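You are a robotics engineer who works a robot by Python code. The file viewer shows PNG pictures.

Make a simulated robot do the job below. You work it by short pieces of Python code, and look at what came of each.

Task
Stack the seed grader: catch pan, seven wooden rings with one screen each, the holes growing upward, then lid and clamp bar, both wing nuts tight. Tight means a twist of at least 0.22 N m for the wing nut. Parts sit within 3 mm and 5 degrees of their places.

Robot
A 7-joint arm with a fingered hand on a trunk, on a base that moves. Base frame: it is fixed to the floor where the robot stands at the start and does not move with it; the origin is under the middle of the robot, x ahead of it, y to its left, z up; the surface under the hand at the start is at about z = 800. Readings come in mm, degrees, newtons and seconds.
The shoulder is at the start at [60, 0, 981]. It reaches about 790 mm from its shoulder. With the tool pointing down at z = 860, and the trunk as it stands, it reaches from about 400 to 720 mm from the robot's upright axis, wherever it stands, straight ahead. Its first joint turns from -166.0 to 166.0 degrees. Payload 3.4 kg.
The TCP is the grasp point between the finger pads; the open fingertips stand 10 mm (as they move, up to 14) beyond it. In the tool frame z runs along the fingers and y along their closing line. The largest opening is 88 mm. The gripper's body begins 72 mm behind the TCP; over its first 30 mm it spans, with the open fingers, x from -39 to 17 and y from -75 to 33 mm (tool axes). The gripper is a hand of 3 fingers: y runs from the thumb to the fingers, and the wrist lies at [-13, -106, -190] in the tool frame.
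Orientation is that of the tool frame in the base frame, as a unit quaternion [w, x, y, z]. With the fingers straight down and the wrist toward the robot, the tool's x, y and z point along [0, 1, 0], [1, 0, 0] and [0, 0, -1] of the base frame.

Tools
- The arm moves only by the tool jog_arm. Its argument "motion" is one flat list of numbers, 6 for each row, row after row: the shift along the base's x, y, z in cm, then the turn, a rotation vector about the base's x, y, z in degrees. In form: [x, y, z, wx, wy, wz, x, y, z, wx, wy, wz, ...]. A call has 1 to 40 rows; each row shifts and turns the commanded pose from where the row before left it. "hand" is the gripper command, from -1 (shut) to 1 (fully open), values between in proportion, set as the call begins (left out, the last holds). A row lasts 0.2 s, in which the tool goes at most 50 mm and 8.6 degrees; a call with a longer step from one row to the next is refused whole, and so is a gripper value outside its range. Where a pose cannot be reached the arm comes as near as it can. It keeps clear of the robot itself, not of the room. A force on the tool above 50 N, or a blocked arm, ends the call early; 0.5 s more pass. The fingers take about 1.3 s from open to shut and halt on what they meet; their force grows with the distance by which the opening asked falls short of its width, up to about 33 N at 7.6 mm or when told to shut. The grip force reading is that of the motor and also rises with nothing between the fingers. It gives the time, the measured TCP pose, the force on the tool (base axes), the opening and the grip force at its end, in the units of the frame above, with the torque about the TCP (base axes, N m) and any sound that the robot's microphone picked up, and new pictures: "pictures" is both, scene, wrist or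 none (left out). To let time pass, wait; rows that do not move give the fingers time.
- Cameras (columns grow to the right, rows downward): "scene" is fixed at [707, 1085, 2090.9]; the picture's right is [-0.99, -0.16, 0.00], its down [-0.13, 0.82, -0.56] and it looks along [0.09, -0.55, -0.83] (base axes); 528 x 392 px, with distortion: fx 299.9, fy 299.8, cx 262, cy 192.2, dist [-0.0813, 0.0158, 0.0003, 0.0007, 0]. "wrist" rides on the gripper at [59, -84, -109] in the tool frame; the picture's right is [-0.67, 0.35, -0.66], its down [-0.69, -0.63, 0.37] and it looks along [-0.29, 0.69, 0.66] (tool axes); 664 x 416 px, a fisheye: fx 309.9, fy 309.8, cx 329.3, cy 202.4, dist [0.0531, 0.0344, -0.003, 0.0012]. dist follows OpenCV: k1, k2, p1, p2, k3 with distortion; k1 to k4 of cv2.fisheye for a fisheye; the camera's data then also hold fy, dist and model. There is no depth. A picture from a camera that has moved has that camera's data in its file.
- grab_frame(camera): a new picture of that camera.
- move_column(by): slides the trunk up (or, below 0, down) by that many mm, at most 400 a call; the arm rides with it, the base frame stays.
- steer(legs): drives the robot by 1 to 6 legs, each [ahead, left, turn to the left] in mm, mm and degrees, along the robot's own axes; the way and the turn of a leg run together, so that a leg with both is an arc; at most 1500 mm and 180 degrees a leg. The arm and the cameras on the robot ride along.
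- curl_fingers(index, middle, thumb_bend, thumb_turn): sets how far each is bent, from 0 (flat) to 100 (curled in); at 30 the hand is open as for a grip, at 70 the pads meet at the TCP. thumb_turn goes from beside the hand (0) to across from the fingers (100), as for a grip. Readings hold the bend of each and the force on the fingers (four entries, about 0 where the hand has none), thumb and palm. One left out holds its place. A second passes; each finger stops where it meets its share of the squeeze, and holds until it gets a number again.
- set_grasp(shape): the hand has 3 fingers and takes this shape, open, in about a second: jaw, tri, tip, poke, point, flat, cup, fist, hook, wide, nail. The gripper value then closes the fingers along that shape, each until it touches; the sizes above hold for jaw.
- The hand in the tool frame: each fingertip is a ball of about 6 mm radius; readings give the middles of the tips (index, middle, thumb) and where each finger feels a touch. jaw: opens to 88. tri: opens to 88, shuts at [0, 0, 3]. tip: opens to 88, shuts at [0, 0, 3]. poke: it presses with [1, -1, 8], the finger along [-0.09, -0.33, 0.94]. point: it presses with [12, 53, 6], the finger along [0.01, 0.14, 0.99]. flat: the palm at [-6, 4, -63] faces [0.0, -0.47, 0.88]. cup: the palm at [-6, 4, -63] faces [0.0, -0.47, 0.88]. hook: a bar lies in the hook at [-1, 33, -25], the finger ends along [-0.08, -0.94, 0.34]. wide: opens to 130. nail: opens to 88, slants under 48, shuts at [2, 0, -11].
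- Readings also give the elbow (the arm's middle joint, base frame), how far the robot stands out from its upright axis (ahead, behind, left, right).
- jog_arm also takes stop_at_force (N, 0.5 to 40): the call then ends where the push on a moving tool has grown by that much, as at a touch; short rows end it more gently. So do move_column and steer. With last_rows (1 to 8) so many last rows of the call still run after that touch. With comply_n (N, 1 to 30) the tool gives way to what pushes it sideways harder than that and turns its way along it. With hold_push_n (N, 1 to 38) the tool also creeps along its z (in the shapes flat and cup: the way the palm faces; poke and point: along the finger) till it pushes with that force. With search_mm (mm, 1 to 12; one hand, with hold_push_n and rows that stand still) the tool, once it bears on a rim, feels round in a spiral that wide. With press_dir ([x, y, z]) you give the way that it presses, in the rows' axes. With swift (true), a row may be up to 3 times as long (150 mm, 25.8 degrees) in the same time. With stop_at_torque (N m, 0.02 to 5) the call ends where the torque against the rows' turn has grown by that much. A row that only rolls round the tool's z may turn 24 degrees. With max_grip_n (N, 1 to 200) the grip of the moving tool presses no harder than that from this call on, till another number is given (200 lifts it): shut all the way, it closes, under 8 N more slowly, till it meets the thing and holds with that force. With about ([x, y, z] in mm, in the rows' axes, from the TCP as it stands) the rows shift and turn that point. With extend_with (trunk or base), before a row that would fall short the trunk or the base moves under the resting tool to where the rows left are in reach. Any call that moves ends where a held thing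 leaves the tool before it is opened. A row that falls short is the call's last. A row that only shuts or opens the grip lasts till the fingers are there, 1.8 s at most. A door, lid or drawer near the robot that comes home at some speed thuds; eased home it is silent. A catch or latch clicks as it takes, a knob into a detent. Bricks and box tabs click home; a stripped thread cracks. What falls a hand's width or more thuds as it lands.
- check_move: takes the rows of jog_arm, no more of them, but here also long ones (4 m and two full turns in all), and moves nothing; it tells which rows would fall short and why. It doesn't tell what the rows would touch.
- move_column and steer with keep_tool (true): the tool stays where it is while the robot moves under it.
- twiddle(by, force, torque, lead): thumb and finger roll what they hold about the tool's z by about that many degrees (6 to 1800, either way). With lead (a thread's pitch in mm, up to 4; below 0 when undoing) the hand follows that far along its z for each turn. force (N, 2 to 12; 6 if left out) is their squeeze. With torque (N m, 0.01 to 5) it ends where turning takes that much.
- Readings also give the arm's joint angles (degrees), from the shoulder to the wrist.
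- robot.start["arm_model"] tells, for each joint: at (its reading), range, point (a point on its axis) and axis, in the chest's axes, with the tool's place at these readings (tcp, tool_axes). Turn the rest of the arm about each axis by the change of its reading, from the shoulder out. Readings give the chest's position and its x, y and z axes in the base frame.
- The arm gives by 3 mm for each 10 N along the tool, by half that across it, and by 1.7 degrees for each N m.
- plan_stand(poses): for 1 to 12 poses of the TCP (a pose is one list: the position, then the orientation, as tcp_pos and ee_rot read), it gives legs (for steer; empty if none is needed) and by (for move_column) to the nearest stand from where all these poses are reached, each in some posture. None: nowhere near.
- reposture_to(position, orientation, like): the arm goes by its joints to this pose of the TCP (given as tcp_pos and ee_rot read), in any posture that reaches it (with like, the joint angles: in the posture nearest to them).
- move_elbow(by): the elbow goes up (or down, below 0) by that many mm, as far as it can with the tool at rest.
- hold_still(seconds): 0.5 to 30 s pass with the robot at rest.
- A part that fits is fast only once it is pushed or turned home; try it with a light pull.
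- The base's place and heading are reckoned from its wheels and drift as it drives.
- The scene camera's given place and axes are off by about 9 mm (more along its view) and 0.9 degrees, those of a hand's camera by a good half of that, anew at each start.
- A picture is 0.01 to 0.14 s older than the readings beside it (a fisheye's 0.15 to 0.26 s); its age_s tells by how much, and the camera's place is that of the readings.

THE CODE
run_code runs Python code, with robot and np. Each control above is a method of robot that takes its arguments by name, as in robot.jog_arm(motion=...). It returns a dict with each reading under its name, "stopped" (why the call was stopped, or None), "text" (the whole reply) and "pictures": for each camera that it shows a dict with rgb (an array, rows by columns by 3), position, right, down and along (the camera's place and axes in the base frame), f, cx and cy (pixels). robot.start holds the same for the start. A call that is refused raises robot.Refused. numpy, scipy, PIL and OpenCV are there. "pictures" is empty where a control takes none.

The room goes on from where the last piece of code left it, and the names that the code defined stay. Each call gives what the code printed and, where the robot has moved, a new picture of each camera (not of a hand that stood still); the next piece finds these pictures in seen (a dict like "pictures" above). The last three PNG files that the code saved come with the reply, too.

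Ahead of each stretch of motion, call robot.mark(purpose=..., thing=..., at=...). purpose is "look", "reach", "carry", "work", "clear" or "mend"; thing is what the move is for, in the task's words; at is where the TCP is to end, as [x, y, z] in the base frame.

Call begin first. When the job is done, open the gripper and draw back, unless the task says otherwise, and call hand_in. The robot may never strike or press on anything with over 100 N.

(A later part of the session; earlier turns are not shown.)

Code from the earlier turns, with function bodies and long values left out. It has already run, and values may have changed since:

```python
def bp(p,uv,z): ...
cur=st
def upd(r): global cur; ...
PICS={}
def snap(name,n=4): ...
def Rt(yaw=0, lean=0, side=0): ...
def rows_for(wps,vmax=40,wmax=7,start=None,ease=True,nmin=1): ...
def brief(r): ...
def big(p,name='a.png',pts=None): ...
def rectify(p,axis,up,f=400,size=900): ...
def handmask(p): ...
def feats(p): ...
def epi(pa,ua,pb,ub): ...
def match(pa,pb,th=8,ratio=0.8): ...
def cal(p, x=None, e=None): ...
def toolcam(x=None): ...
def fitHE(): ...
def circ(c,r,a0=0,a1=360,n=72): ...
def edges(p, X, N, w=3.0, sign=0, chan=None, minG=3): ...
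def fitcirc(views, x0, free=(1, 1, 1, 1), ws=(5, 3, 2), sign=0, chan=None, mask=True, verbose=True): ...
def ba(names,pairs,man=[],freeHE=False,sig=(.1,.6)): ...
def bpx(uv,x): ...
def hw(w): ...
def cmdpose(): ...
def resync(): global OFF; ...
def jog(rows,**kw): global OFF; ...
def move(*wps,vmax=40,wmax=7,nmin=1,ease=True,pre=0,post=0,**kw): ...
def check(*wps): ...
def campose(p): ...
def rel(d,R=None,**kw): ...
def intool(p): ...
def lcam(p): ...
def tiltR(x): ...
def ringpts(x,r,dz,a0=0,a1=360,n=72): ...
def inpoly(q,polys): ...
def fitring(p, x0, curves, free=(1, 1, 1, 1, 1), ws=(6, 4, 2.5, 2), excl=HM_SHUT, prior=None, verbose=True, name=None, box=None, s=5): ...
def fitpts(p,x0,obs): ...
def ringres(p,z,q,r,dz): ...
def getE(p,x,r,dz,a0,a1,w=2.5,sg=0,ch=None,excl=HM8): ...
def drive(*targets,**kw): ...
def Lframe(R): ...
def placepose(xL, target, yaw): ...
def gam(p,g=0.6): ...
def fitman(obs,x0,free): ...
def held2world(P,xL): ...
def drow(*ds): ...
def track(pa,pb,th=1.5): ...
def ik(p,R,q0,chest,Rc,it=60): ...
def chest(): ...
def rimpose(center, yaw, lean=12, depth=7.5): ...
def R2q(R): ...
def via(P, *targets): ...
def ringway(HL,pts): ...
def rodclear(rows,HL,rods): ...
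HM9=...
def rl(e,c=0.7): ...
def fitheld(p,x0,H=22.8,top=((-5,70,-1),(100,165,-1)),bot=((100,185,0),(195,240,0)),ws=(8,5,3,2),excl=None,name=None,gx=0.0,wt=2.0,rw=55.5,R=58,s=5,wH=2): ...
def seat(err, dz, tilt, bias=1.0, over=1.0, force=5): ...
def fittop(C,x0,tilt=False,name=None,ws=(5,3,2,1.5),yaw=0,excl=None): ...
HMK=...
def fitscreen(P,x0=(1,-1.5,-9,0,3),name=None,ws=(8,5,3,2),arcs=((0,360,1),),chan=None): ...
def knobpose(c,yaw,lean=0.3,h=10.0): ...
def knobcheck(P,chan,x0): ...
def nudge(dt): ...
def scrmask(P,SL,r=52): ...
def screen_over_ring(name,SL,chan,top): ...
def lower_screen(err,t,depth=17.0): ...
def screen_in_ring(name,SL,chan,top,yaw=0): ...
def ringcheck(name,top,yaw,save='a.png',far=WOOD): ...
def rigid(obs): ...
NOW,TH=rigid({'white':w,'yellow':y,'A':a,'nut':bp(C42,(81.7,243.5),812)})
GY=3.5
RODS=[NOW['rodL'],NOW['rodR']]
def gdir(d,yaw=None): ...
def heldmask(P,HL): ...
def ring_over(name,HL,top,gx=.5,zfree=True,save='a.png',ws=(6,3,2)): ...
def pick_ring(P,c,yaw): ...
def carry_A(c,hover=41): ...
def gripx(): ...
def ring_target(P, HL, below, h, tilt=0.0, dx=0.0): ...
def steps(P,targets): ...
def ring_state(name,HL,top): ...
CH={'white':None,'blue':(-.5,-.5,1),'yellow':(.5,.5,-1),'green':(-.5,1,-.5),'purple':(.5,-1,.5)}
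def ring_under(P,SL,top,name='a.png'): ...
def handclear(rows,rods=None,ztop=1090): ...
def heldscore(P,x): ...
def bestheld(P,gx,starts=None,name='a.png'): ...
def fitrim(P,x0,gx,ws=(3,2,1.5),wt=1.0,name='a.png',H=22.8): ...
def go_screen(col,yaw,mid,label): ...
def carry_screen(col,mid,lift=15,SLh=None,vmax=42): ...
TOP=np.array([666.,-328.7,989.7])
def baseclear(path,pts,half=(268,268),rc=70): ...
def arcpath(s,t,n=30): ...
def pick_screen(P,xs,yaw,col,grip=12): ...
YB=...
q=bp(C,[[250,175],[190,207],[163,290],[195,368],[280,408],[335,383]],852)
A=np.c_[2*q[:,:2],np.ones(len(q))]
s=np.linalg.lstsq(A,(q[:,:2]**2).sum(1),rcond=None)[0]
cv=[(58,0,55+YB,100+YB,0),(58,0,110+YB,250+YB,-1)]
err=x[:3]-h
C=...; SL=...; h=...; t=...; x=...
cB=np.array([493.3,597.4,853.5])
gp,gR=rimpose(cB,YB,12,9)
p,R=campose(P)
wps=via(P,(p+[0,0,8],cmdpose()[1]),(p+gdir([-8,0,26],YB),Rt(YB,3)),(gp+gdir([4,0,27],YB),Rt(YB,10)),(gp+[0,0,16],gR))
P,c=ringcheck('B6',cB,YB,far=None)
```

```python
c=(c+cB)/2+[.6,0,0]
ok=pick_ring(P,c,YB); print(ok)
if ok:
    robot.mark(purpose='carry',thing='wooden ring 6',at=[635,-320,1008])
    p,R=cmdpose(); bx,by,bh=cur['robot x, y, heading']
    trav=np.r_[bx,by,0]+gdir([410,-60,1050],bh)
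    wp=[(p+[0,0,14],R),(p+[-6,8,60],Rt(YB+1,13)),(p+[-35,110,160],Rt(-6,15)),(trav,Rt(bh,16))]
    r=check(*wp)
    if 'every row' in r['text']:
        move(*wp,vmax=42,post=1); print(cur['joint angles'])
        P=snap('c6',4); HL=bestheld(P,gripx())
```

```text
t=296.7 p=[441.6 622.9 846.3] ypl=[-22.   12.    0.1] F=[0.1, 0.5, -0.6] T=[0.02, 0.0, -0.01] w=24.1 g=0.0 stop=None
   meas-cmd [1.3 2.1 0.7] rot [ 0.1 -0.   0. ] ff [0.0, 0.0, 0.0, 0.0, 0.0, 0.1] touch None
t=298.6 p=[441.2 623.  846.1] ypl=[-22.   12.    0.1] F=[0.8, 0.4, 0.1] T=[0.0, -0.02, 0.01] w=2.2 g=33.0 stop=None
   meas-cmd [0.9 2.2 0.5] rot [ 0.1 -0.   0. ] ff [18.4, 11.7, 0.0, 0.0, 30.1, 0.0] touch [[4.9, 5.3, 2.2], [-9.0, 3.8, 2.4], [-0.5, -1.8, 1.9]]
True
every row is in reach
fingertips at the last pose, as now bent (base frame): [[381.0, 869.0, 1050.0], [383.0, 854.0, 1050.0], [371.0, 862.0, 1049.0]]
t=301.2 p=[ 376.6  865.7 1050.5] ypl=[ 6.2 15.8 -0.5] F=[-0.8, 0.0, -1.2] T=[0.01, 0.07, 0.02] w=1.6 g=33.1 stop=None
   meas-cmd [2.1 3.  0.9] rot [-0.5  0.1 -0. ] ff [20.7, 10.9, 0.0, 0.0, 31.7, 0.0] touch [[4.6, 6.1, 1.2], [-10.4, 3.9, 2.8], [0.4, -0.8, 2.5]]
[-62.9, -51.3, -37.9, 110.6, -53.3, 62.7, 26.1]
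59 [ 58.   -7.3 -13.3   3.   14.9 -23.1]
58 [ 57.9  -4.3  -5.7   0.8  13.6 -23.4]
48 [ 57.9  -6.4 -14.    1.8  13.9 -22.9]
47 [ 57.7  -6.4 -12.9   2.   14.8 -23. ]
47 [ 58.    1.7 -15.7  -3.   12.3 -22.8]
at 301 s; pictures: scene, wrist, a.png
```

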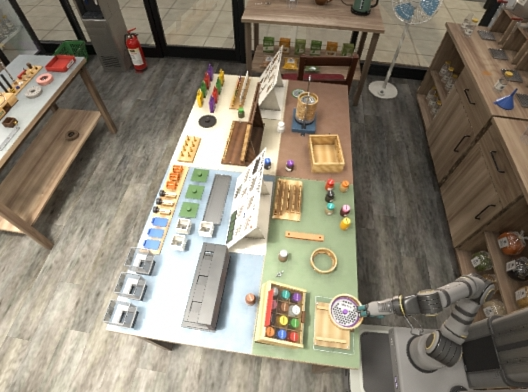

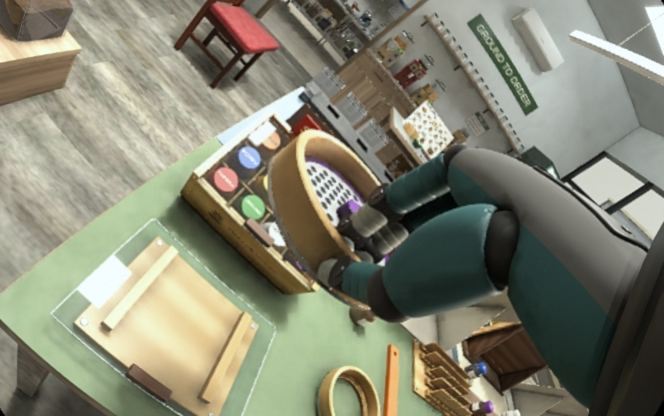

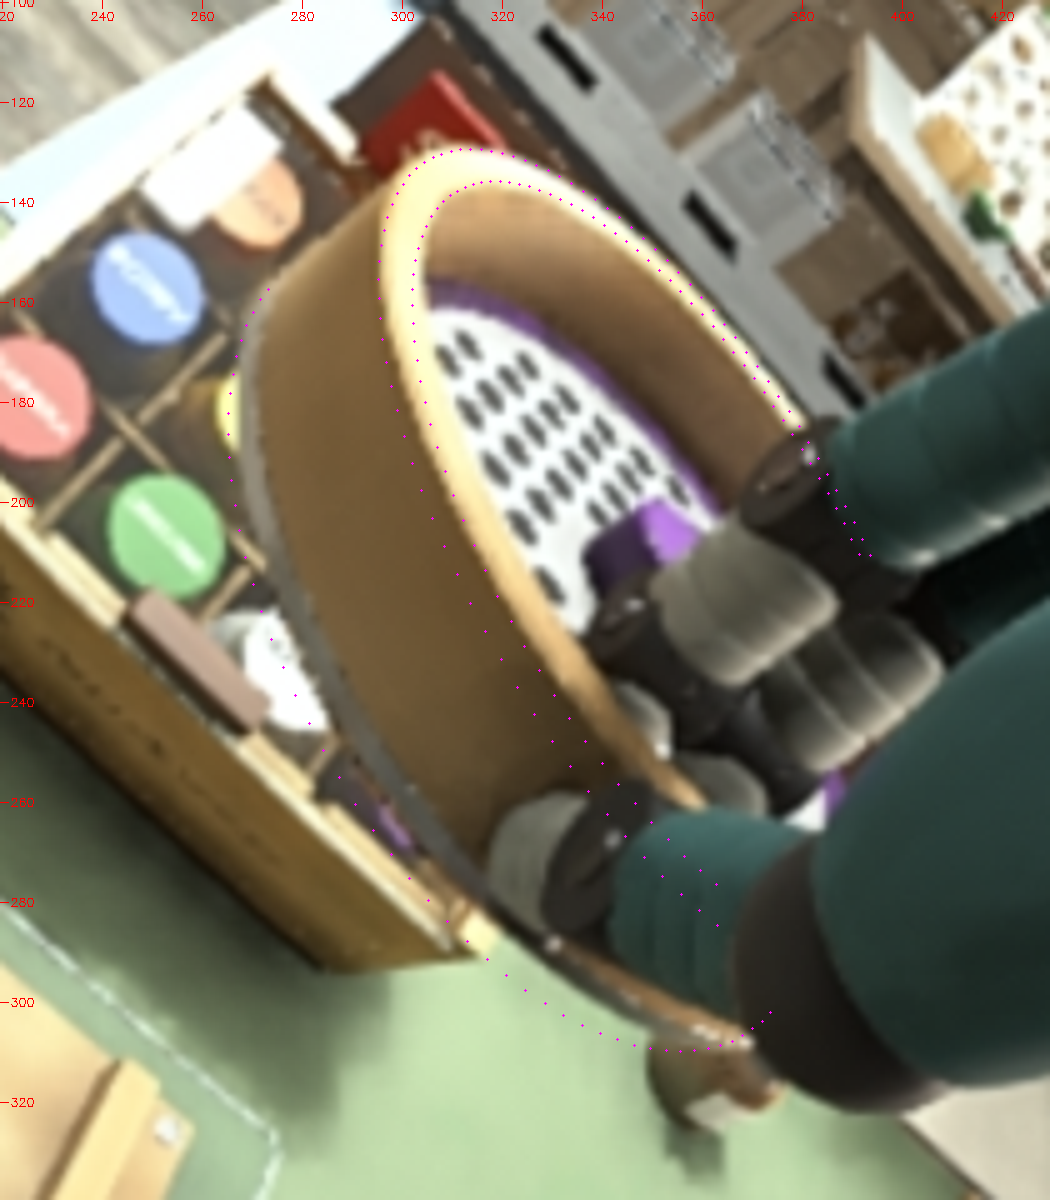

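```python
def heldscore(P,x):
    L=lcam(P); sc=0
    for r,dz,a,b,sg in [(58,0,-5,70,-1),(58,0,100,175,-1),(52.2,0,0,175,1),(58,x[5],100,235,0)]:
        q=getE(L,x[:5],r,dz,a,b,1.5,sg,excl=HM9).reshape(-1,2)
        if len(q): sc+=(np.abs(ringres(L,x[:5],q,r,dz))<.7).sum()
    return sc
ST=[(57,y,dz-55*np.sin(np.radians(ry))+8,rx,ry) for y in (-7,-3,1) for ry in (13,17,21) for dz in (-2,2) for rx in (-3,2)]
HL=bestheld(P,gripx(),starts=ST); print(held2world(P,HL))
```

```text
98 [ 57.5  -6.2  -9.4   0.4  17.5 -23.1]
98 [ 57.5  -6.2  -9.4   0.4  17.5 -23. ]
98 [ 57.5  -6.2  -9.4   0.4  17.5 -23. ]
98 [ 57.5  -6.2  -9.4   0.4  17.5 -23. ]
98 [ 57.5  -6.2  -9.4   0.4  17.5 -23. ]
(array([ 432.4,  863.7, 1057.9]), array([-0.1,  1.6]))
at 301 s; pictures: a.png
```

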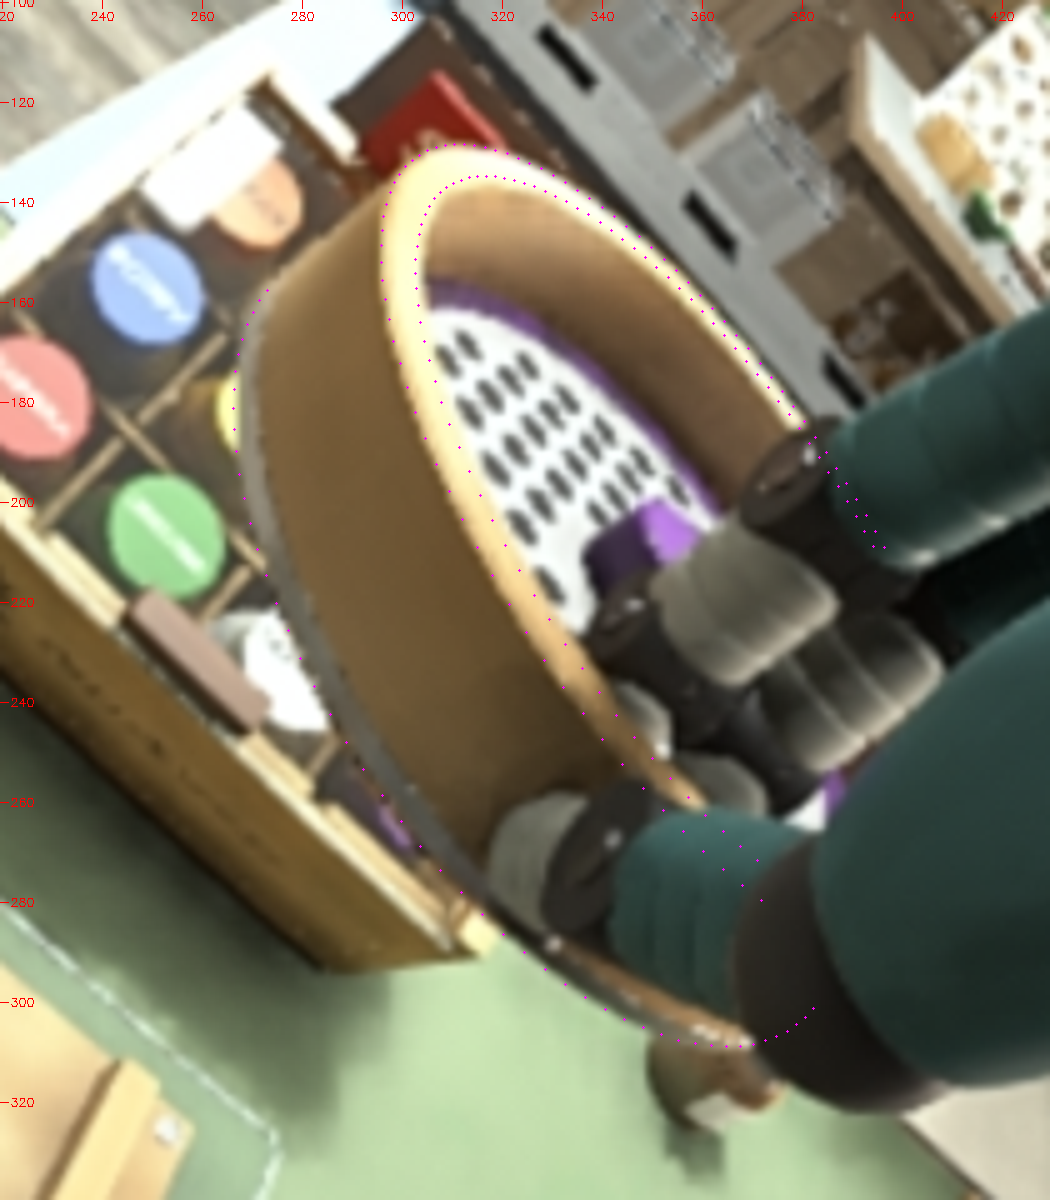

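```python
drive((98,-360,3.7))
upd(robot.hold_still(seconds=0.5))
P=snap('t4',6); big(P,'a.png'); HL=fitheld(P,HL,ws=(4,3,2),gx=gripx())
```

```text
[[30.2, -1247.3, -2.4]]
t=307.6 p=[ 488.1 -426.2 1050.1] ypl=[ 2.5 15.9 -0.5] F=[0.0, -0.2, -1.4] T=[-0.02, 0.07, 0.0] w=2.2 g=32.3 stop=None
   base [78.1, -380.8, 2.4] [441.0, 269.0, 273.0, 279.0] [-62.9, -51.3, -37.9, 110.7, -53.2, 62.7, 26.2]
held [ 57.4  -3.4  -9.3  -0.4  17.1 -23.1] grip [ 2.  -3.4 -0.6] 56 42 mad 0.19 rms 0.42
at 308 s; pictures: scene, wrist, a.png
```

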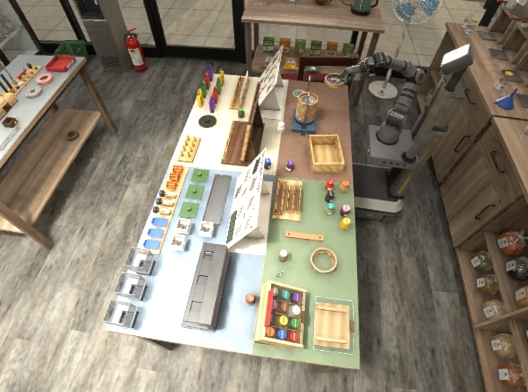

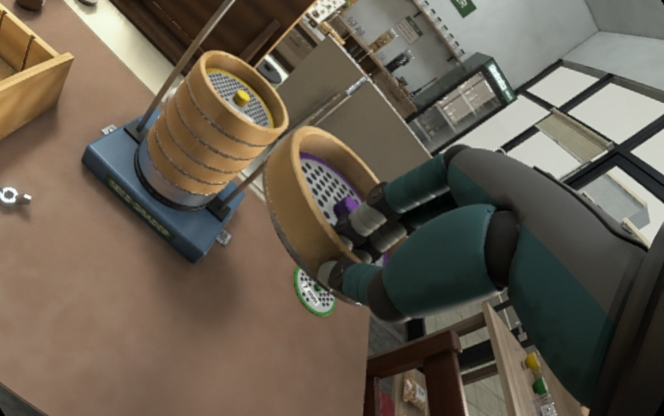

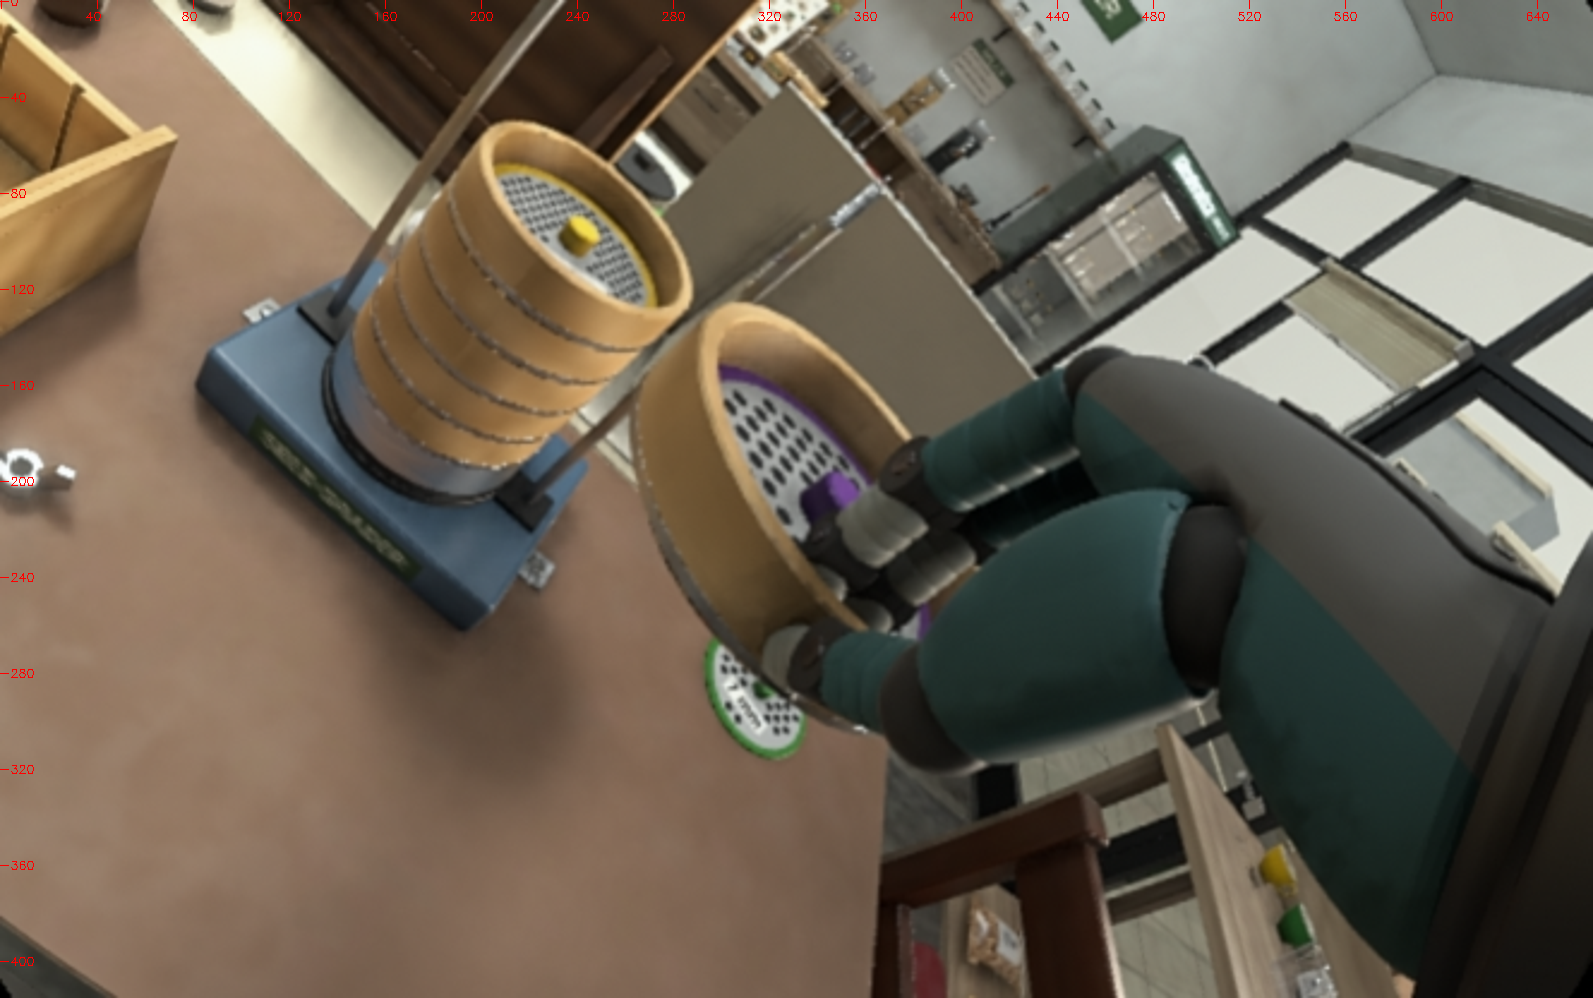

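```python
MAP={'G':np.array([666.3,-328.6]),'green':np.array([731.1,-608.7]),'nut':np.array([495.7,-237.2]),'rodL':np.array([666.3,-328.6])+gdir([0,75.5,0],3.5)[:2],'rodR':np.array([666.3,-328.6])+gdir([0,-75.5,0],3.5)[:2]}
def reloc(P,g_px,ztop,green_px=None,nut_px=None,excl=None,name='a.png'):
    global NOW,GY,RODS,TOP
    C=cal(P); excl=excl or HM9
    g=bp(C,[g_px],ztop)
    x=fitring(C,[*g,0,0],[(58,0,-90,90,-1),(58,0,100,260,-1)],free=(1,1,0,0,0),excl=excl,ws=(8,5,3,2),name=name); obs={'G':x[:2]}
    if green_px:
        g=bp(C,[green_px],803.4); y=fitring(C,[*g,0,0],[(44,0,0,360,1,CH['green'])],free=(1,1,0,0,0),excl=excl,ws=(6,4,2)); obs['green']=y[:2]
    if nut_px: obs['nut']=bp(C,[nut_px],810)[:2]
    print(obs); NOW,th=rigid(obs); GY=3.5+th; TOP=np.r_[x[:2],ztop]
    RODS=[TOP[:2]+gdir([0,s*75.5,0])[:2] for s in (1,-1)]; print('GY',GY,'TOP',TOP,RODS)
reloc(P,(243,91),989.7,(316,289),(9,194),excl=heldmask(P,HL)+HM9)
C=cal(P); print('rod feet',bp(C,[[139,129],[224,207]],846))
```

```text
ring [ 677.5 -305.2  989.7    0.     0. ] n [72, 61] mad 0.28
ring [ 749.8 -587.4  803.4    0.     0. ] n [75] mad 0.08
{'G': array([ 677.5, -305.2]), 'green': array([ 749.8, -587.4]), 'nut': array([ 509.9, -215.2])}
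turn 0.62 res [[2.8, -0.8], [-1.6, 2.1], [-1.1, -1.3]]
GY 4.124752006292774 TOP [ 677.5 -305.2  989.7] [array([ 672.1, -229.9]), array([ 682.9, -380.5])]
rod feet [[ 672.  -233.2  846. ]
 [ 687.8 -381.1  846. ]]
at 308 s; pictures: a.png
```

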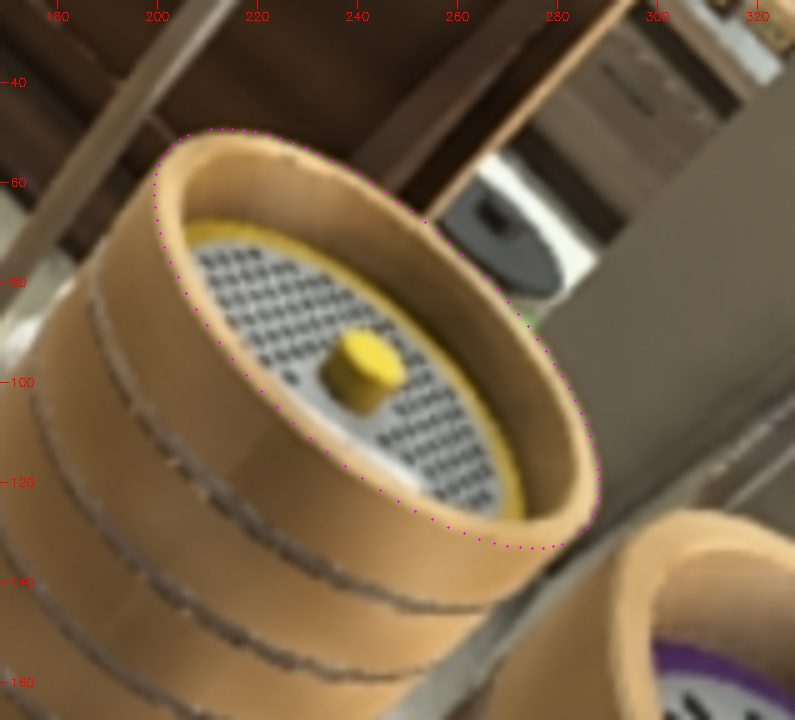

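```python
def carry_in(HL,first,hover=41):
    zt=TOP[2]; G=lambda a,l,z:np.r_[TOP[:2],0]+gdir([a,l,z])
    wp=[placepose(HL,q,GY) for q in [G(*f) for f in first]+[G(-66,0,zt+55),G(-9,0,zt+49),G(0,0,zt+hover)]]
    rows=rows_for(wp,38,start=cmdpose()); cl=rodclear(rows,HL,RODS); print(len(rows),cl,handclear(rows))
    r=check(*wp)
    if 'every row' in r['text'] and cl>8: r=jog(np.vstack([rows,np.zeros((1,6))])); print(cur['joint angles']); return not r['stopped']
robot.mark(purpose='carry',thing='wooden ring 6',at=(TOP+gdir([-57,0,16])).tolist())
if carry_in(HL,[(-112,-40,TOP[2]+62)]):
    HL,err,t,x=ring_over('r6o',HL,TOP,gx=gripx(),ws=(4,3,2)); P=PICS['r6o']
```

```text
7 13.499999999999815 56.805909422532594
every row is in reach
fingertips at the last pose, as now bent (base frame): [[627.0, -300.0, 1022.0], [628.0, -314.0, 1022.0], [617.0, -306.0, 1021.0]]
t=310.1 p=[ 619.  -304.7 1021.9] ypl=[ 4.  16.9  0.6] F=[0.6, -0.2, -0.9] T=[0.0, 0.04, -0.04] w=2.2 g=33.3 stop=None
   meas-cmd [-0.8  1.3 -0.8] rot [0.2 0.3 0. ] ff [18.1, 13.4, 0.0, 0.1, 31.5, 0.0] touch [[6.0, 4.9, 1.3], [-7.5, 4.3, 2.1], [0.2, -1.5, 1.7]]
[-91.4, -16.8, -71.6, 94.7, -38.6, 40.4, 29.3]
held [ 57.1  -2.8  -9.   -0.6  17.1 -23. ] grip [ 1.7 -2.8 -0.3] 49 42 mad 0.15 rms 0.35
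ring [ 678.6 -305.5  991.3    0.     0. ] n [0, 27] mad 0.11
held [ 676.6 -303.8 1029.3] [0.  0.3] below [ 678.6 -305.5  991.3] err [  2.   -1.7 -14.3]
at 310 s; pictures: scene, wrist, a.png
```

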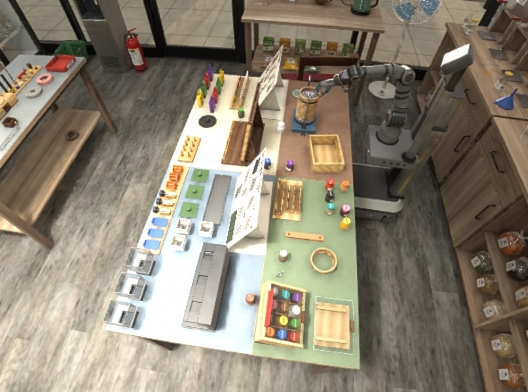

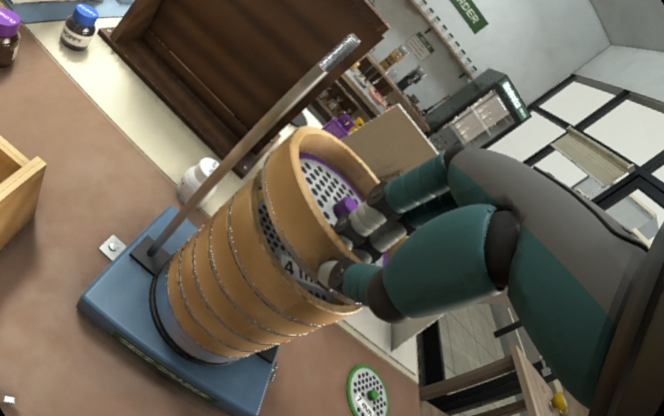

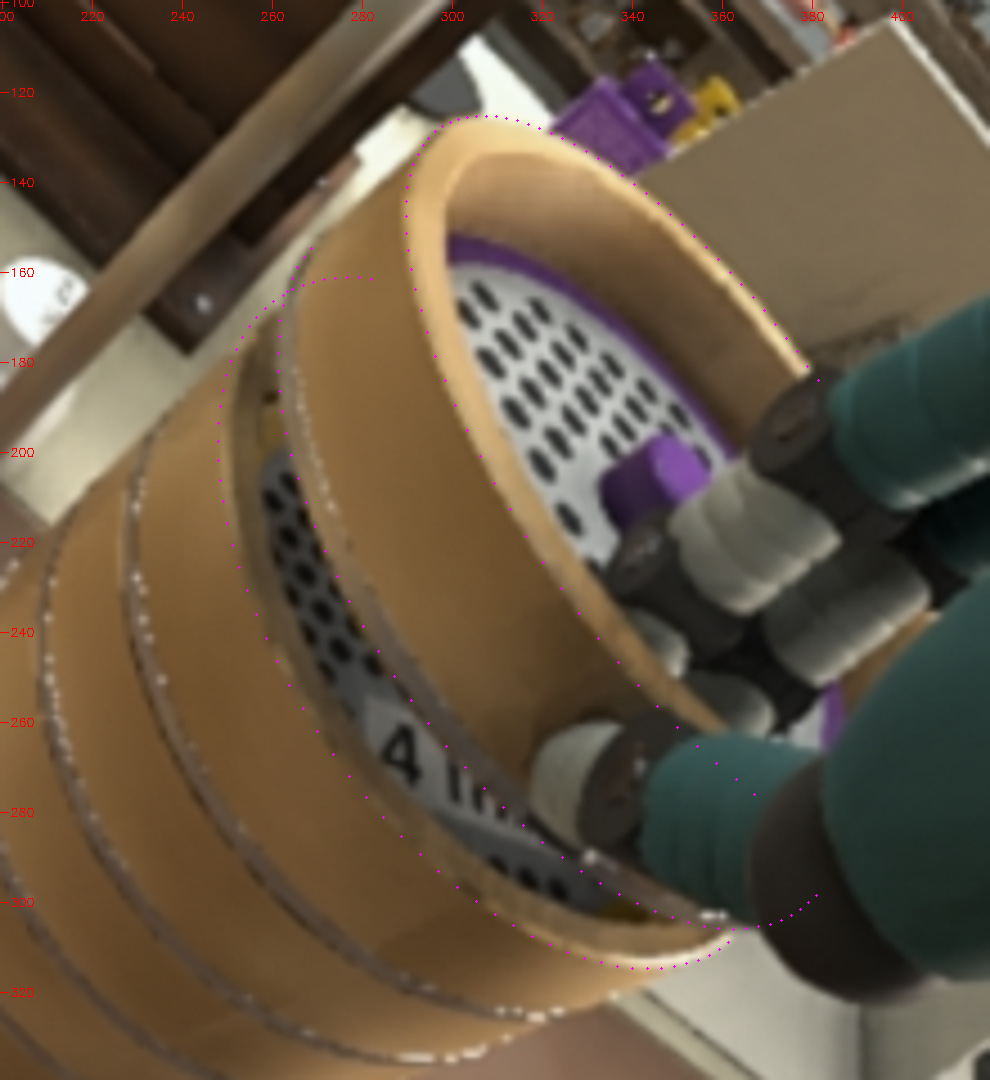

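```python
jog(steps(P,[ring_target(P,HL,x+[0,.3,0],11,1.0,-.5),ring_target(P,HL,x+[0,.3,0],7.5,1.2,-.5)])+[[0]*6])
HL,err,t,x=ring_over('r6p',HL,x,gx=gripx(),ws=(3,2,2),save='b.png'); P=PICS['r6p']
if np.linalg.norm(err[:2])<2.6:
    xx=x+[0,.4,0]
    jog(steps(P,[ring_target(P,HL,xx,6.5,1.2,-.3),ring_target(P,HL,xx,4.5,1.1,-.1),ring_target(P,HL,xx,2.5,.9,0),ring_target(P,HL,xx,.8,.4,0),ring_target(P,HL,xx,-.8,0,0)])+[[0]*6],stop_at_force=4)
    P=snap('r6s',6); H2=fitrim(P,HL,gripx(),ws=(4,3,2,1.5)); h,t=held2world(P,H2); print(h,t,h[2]-x[2]-23.7)
```

```text
[[0.18, -0.14, -0.26, -0.12, 0.74, 0.0], [0.01, 0.0, -0.33, -0.01, 0.2, 0.0]]
t=310.9 p=[ 622. -306. 1016.] ypl=[ 4.1 16.4  0.5] F=[-0.2, 0.4, -0.3] T=[-0.01, 0.06, 0.02] w=2.2 g=32.9 stop=None
   meas-cmd [ 0.3  1.4 -0.9] rot [ 0.1 -0.2  0.1] ff [18.0, 13.5, 0.0, 0.0, 31.5, 0.0] touch [[5.5, 5.3, 2.0], [-7.8, 4.4, 2.3], [-0.7, -1.5, 1.5]]
held [ 57.   -3.   -8.9  -0.8  17.1 -23. ] grip [ 1.6 -3.  -0.2] 50 40 mad 0.18 rms 0.39
ring [ 678.1 -304.4  991.2    0.     0. ] n [0, 37] mad 0.1
held [ 680.3 -305.1 1023.6] [-0.3  0.9] below [ 678.1 -304.4  991.2] err [-2.2  0.7 -8.7]
[[-0.2, 0.12, -0.19, 0.24, 0.29, -0.01], [0.02, 0.0, -0.21, 0.01, -0.1, 0.0], [0.0, 0.0, -0.22, 0.01, -0.2, 0.0], [-0.02, -0.0, -0.22, 0.04, -0.5, 0.0], [-0.01, -0.0, -0.2, 0.03, -0.4, 0.0]]
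t=312.7 p=[ 621.1 -303.7 1008.7] ypl=[ 3.9 16.6  1.1] F=[1.1, -0.3, -1.8] T=[0.02, 0.05, 0.01] w=2.3 g=33.1 stop=stopped in row 6: the force on the tool changed by as much as was asked; the commanded pose now lies on the row's line, as far along as the tool got
   meas-cmd [1.5 2.5 2.2] rot [0.4 0.5 0.1] ff [18.1, 13.5, 0.0, 0.0, 30.7, 0.1] touch [[6.2, 3.5, 2.0], [-10.0, 2.8, 2.2], [-0.7, -1.8, 2.4]]
time_s: 312.7
tcp_pos: [621.1, -303.7, 1008.7]
ee_rot: [0.092, 0.674, 0.724, 0.112]
contact_force: [1.1, -0.3, -1.8]
torque: [0.02, 0.05, 0.01]
grip_width: 2.3
grasp_force: 33.1
shape: wide
bend: [70.0, 70.0, 69.0, 100.0]
finger forces: [18.1, 13.5, 0.0, 0.0, 30.7, 0.1]
fingertips: [[3.8, 6.5, 3.1], [-9.9, 6.3, 2.8], [-0.1, -5.9, 0.4]]
touch: [[6.2, 3.5, 2.0], [-10.0, 2.8, 2.2], [-0.7, -1.8, 2.4]]
joint angles: [-92.0, -17.1, -72.9, 96.7, -39.4, 38.5, 30.3]
elbow: [173.9, -441.9, 1138.1]
joints allow a turn about the tool's z of: [110.0, -100.0]
trunk travel left (down, up): [-356.0, 234.0]
robot x, y, heading: [78.1, -380.6, 2.4]
stands out: [579.0, 269.0, 273.0, 279.0]
chest position: [77.6, -381.7, 883.1]
chest axes: [[0.9992, 0.0402, 0.0002], [-0.0402, 0.9992, -0.0005], [-0.0002, 0.0005, 1.0]]
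stopped in row 6: the force on the tool changed by as much as was asked; the commanded pose now lies on the row's line, as far along as the tool got
rim [ 56.3  -3.6 -10.9   4.3  16.3] [6, 23, 14, 4] 0.5 grip [ 0.8 -3.6 -2.9]
[ 677.4 -306.6 1013. ] [5.2 0.1] -1.9596946925162904
at 313 s; pictures: scene, wrist, b.png, a.png
```

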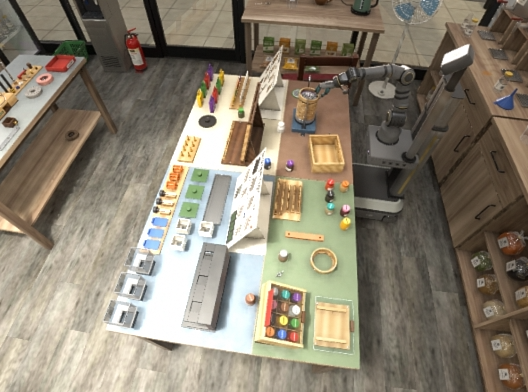

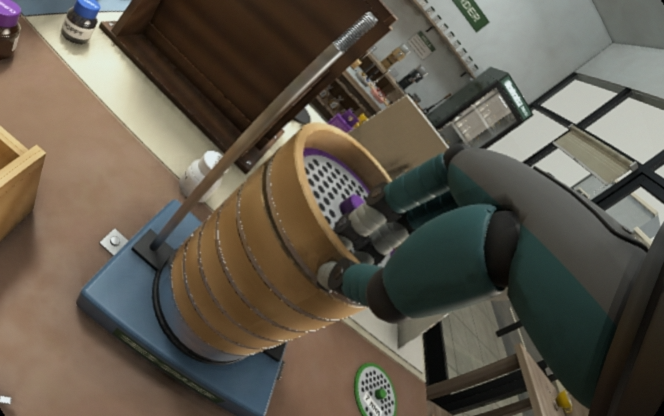

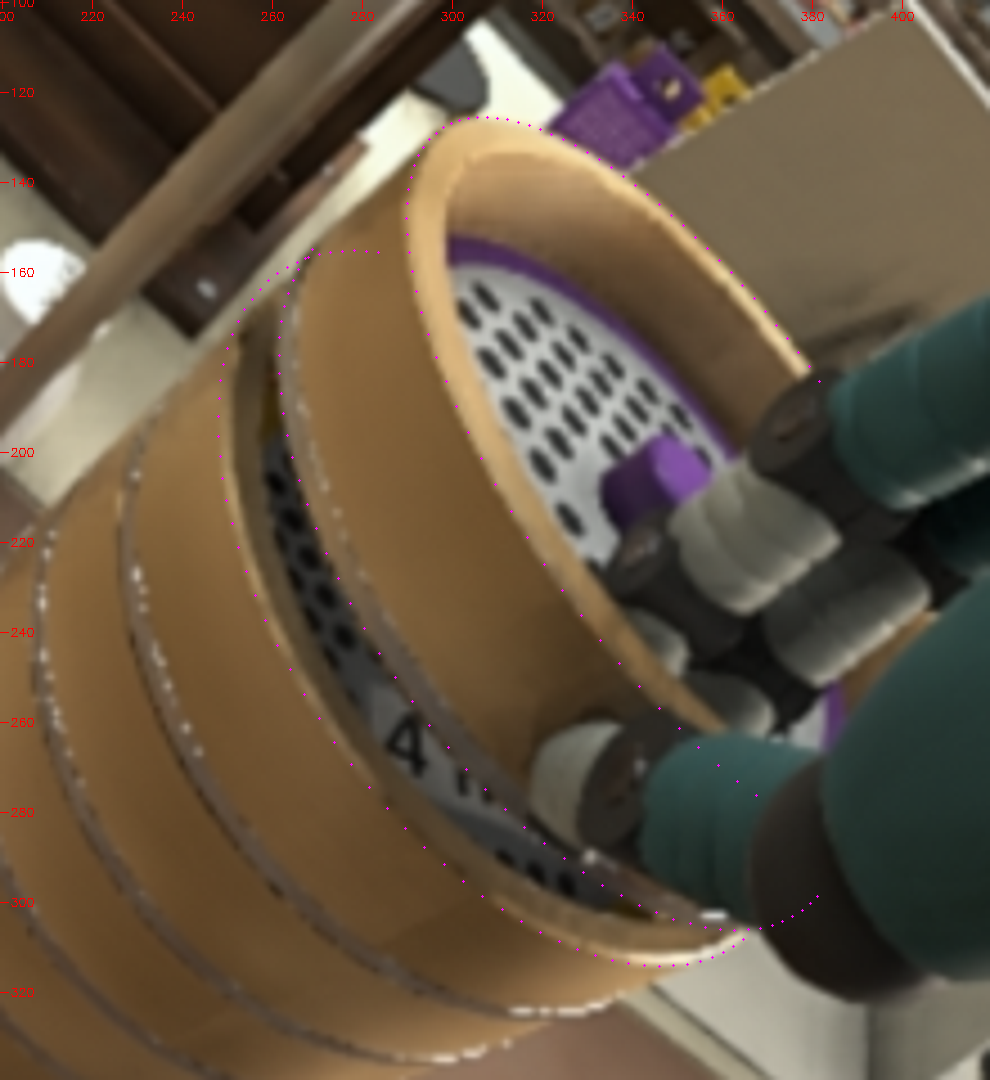

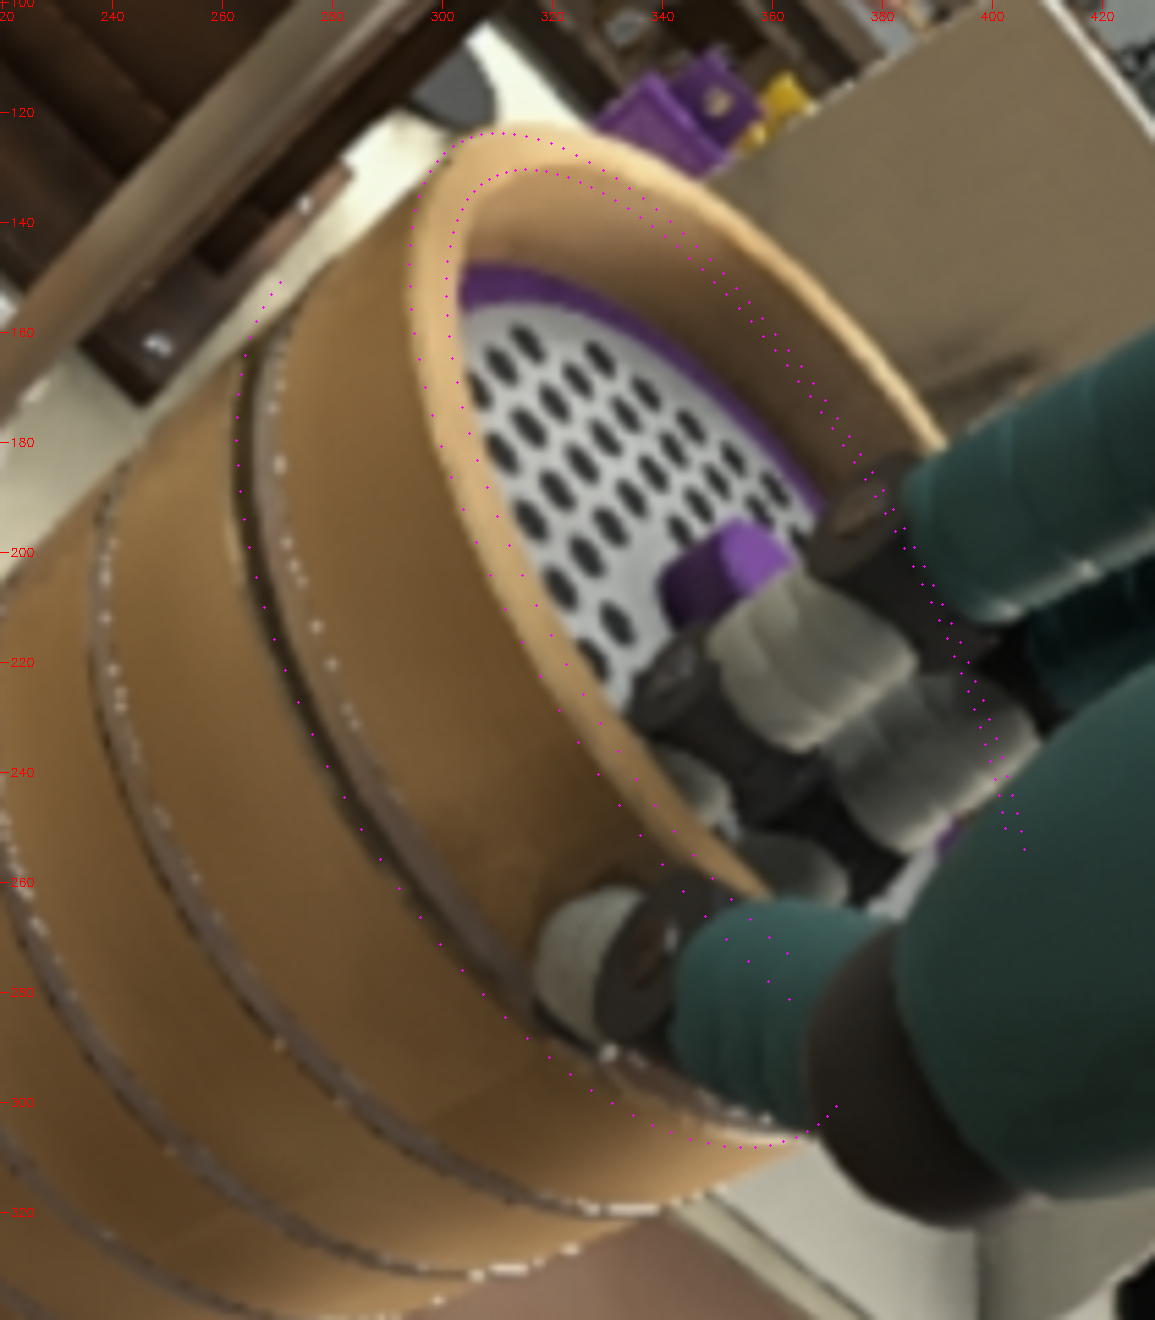

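```python
best=[]
for s in [(57,-3,-5,-2,13),(57,-3,-6,0,14),(57,-4,-4,-3,12),(57,-2,-7,-3,15)]:
    H=fitrim(P,s,gripx(),ws=(4,3,2,1.5),name=None); best.append((heldscore(P,H),H))
H2=max(best,key=lambda a:a[0])[1]; H2=fitrim(P,H2,gripx(),ws=(1.5,)); h,t=held2world(P,H2); print([b[0] for b in best],h,t,h[2]-x[2]-23.7)
C=cal(P); xb=fitring(C,[*x,0,0],[(58,0,97+GY,160+GY,-1),(58,0,200+GY,228+GY,-1),(58,-23.7,100+GY,235+GY,0)],free=(1,1,0,0,0),excl=HM9,ws=(2,1.5)); print(xb)
```

```text
rim [56.5 -4.9 -4.1 -1.4 12.5] [26, 24, 26, 11] 0.39 grip [ 0.6 -5.   0.1]
rim [56.5 -4.9 -4.1 -1.4 12.5] [26, 24, 26, 11] 0.39 grip [ 0.6 -5.   0.1]
rim [56.5 -4.9 -4.1 -1.4 12.5] [26, 24, 26, 11] 0.39 grip [ 0.6 -5.   0.1]
rim [56.5 -4.9 -4.1 -1.4 12.5] [26, 24, 26, 11] 0.39 grip [ 0.6 -5.   0.1]
rim [56.5 -4.9 -4.1 -1.4 12.5] [26, 24, 26, 10] 0.38 grip [ 0.6 -5.   0.1]
[np.int64(92), np.int64(92), np.int64(92), np.int64(92)] [ 675.8 -308.1 1019.5] [-0.1 -4.2] 4.580359064722803
ring [ 678.3 -305.9  991.2    0.     0. ] n [2, 1, 36] mad 0.34
[ 678.3 -305.9  991.2    0.     0. ]
at 313 s; pictures: a.png
```

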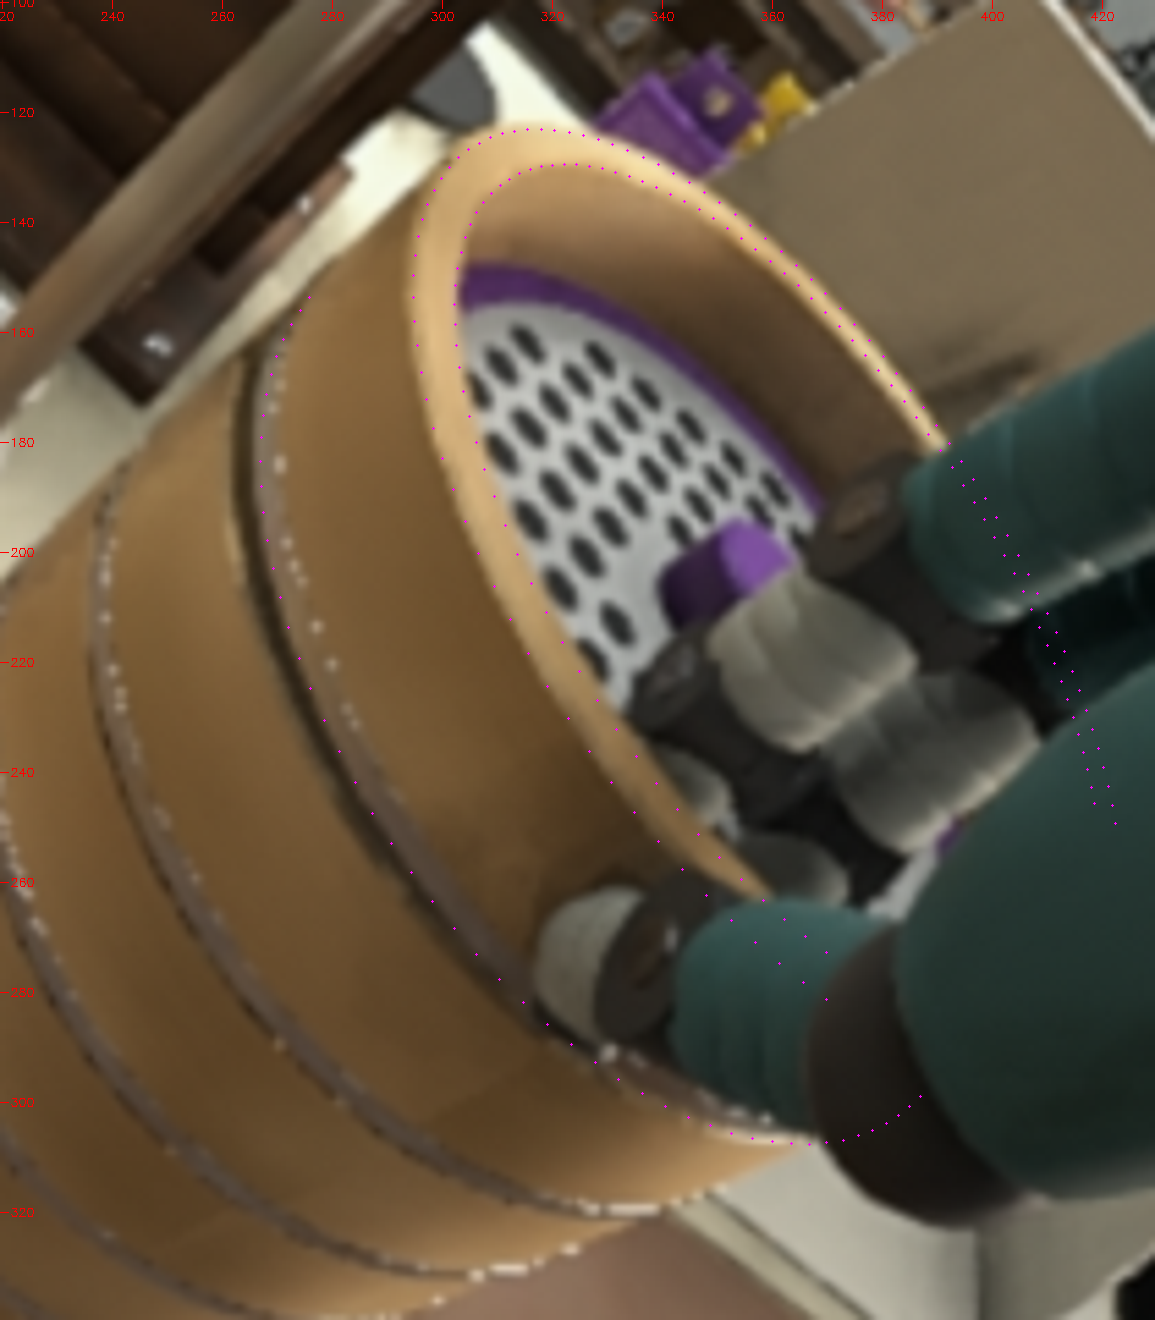

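```python
d=gdir([0,1,0])*3.6
jog([[0.0,.12,0.02,*(d*.4)],[0.02,0,0,*(d*.6)],[0]*6],stop_at_force=5)
P=snap('r6t',6); H2=fitrim(P,H2+[0,0,-1,0,1,0],gripx(),ws=(4,3,2,1.5)); h,t=held2world(P,H2); print(h,t,h[2]-x[2]-23.7)
```

```text
t=313.8 p=[ 621.1 -304.8 1009.1] ypl=[ 4.  13.1  0.9] F=[1.6, 1.2, -0.7] T=[-0.03, 0.01, -0.01] w=2.3 g=32.5 stop=None
   meas-cmd [-0.2 -2.3  0.2] rot [-0.1 -0.1  0. ] ff [18.4, 13.5, 0.1, 0.0, 30.2, 0.0] touch [[6.6, 4.6, 1.7], [-10.5, 2.7, 1.9], [0.3, -2.9, 2.3]]
rim [56.5 -5.3 -3.4 -2.3 11.6] [27, 23, 26, 10] 0.39 grip [ 0.6 -5.3 -0.1]
[ 678.2 -304.9 1019.4] [-1.1 -1.5] 4.4329227215816225
at 314 s; pictures: scene, wrist, a.png
```

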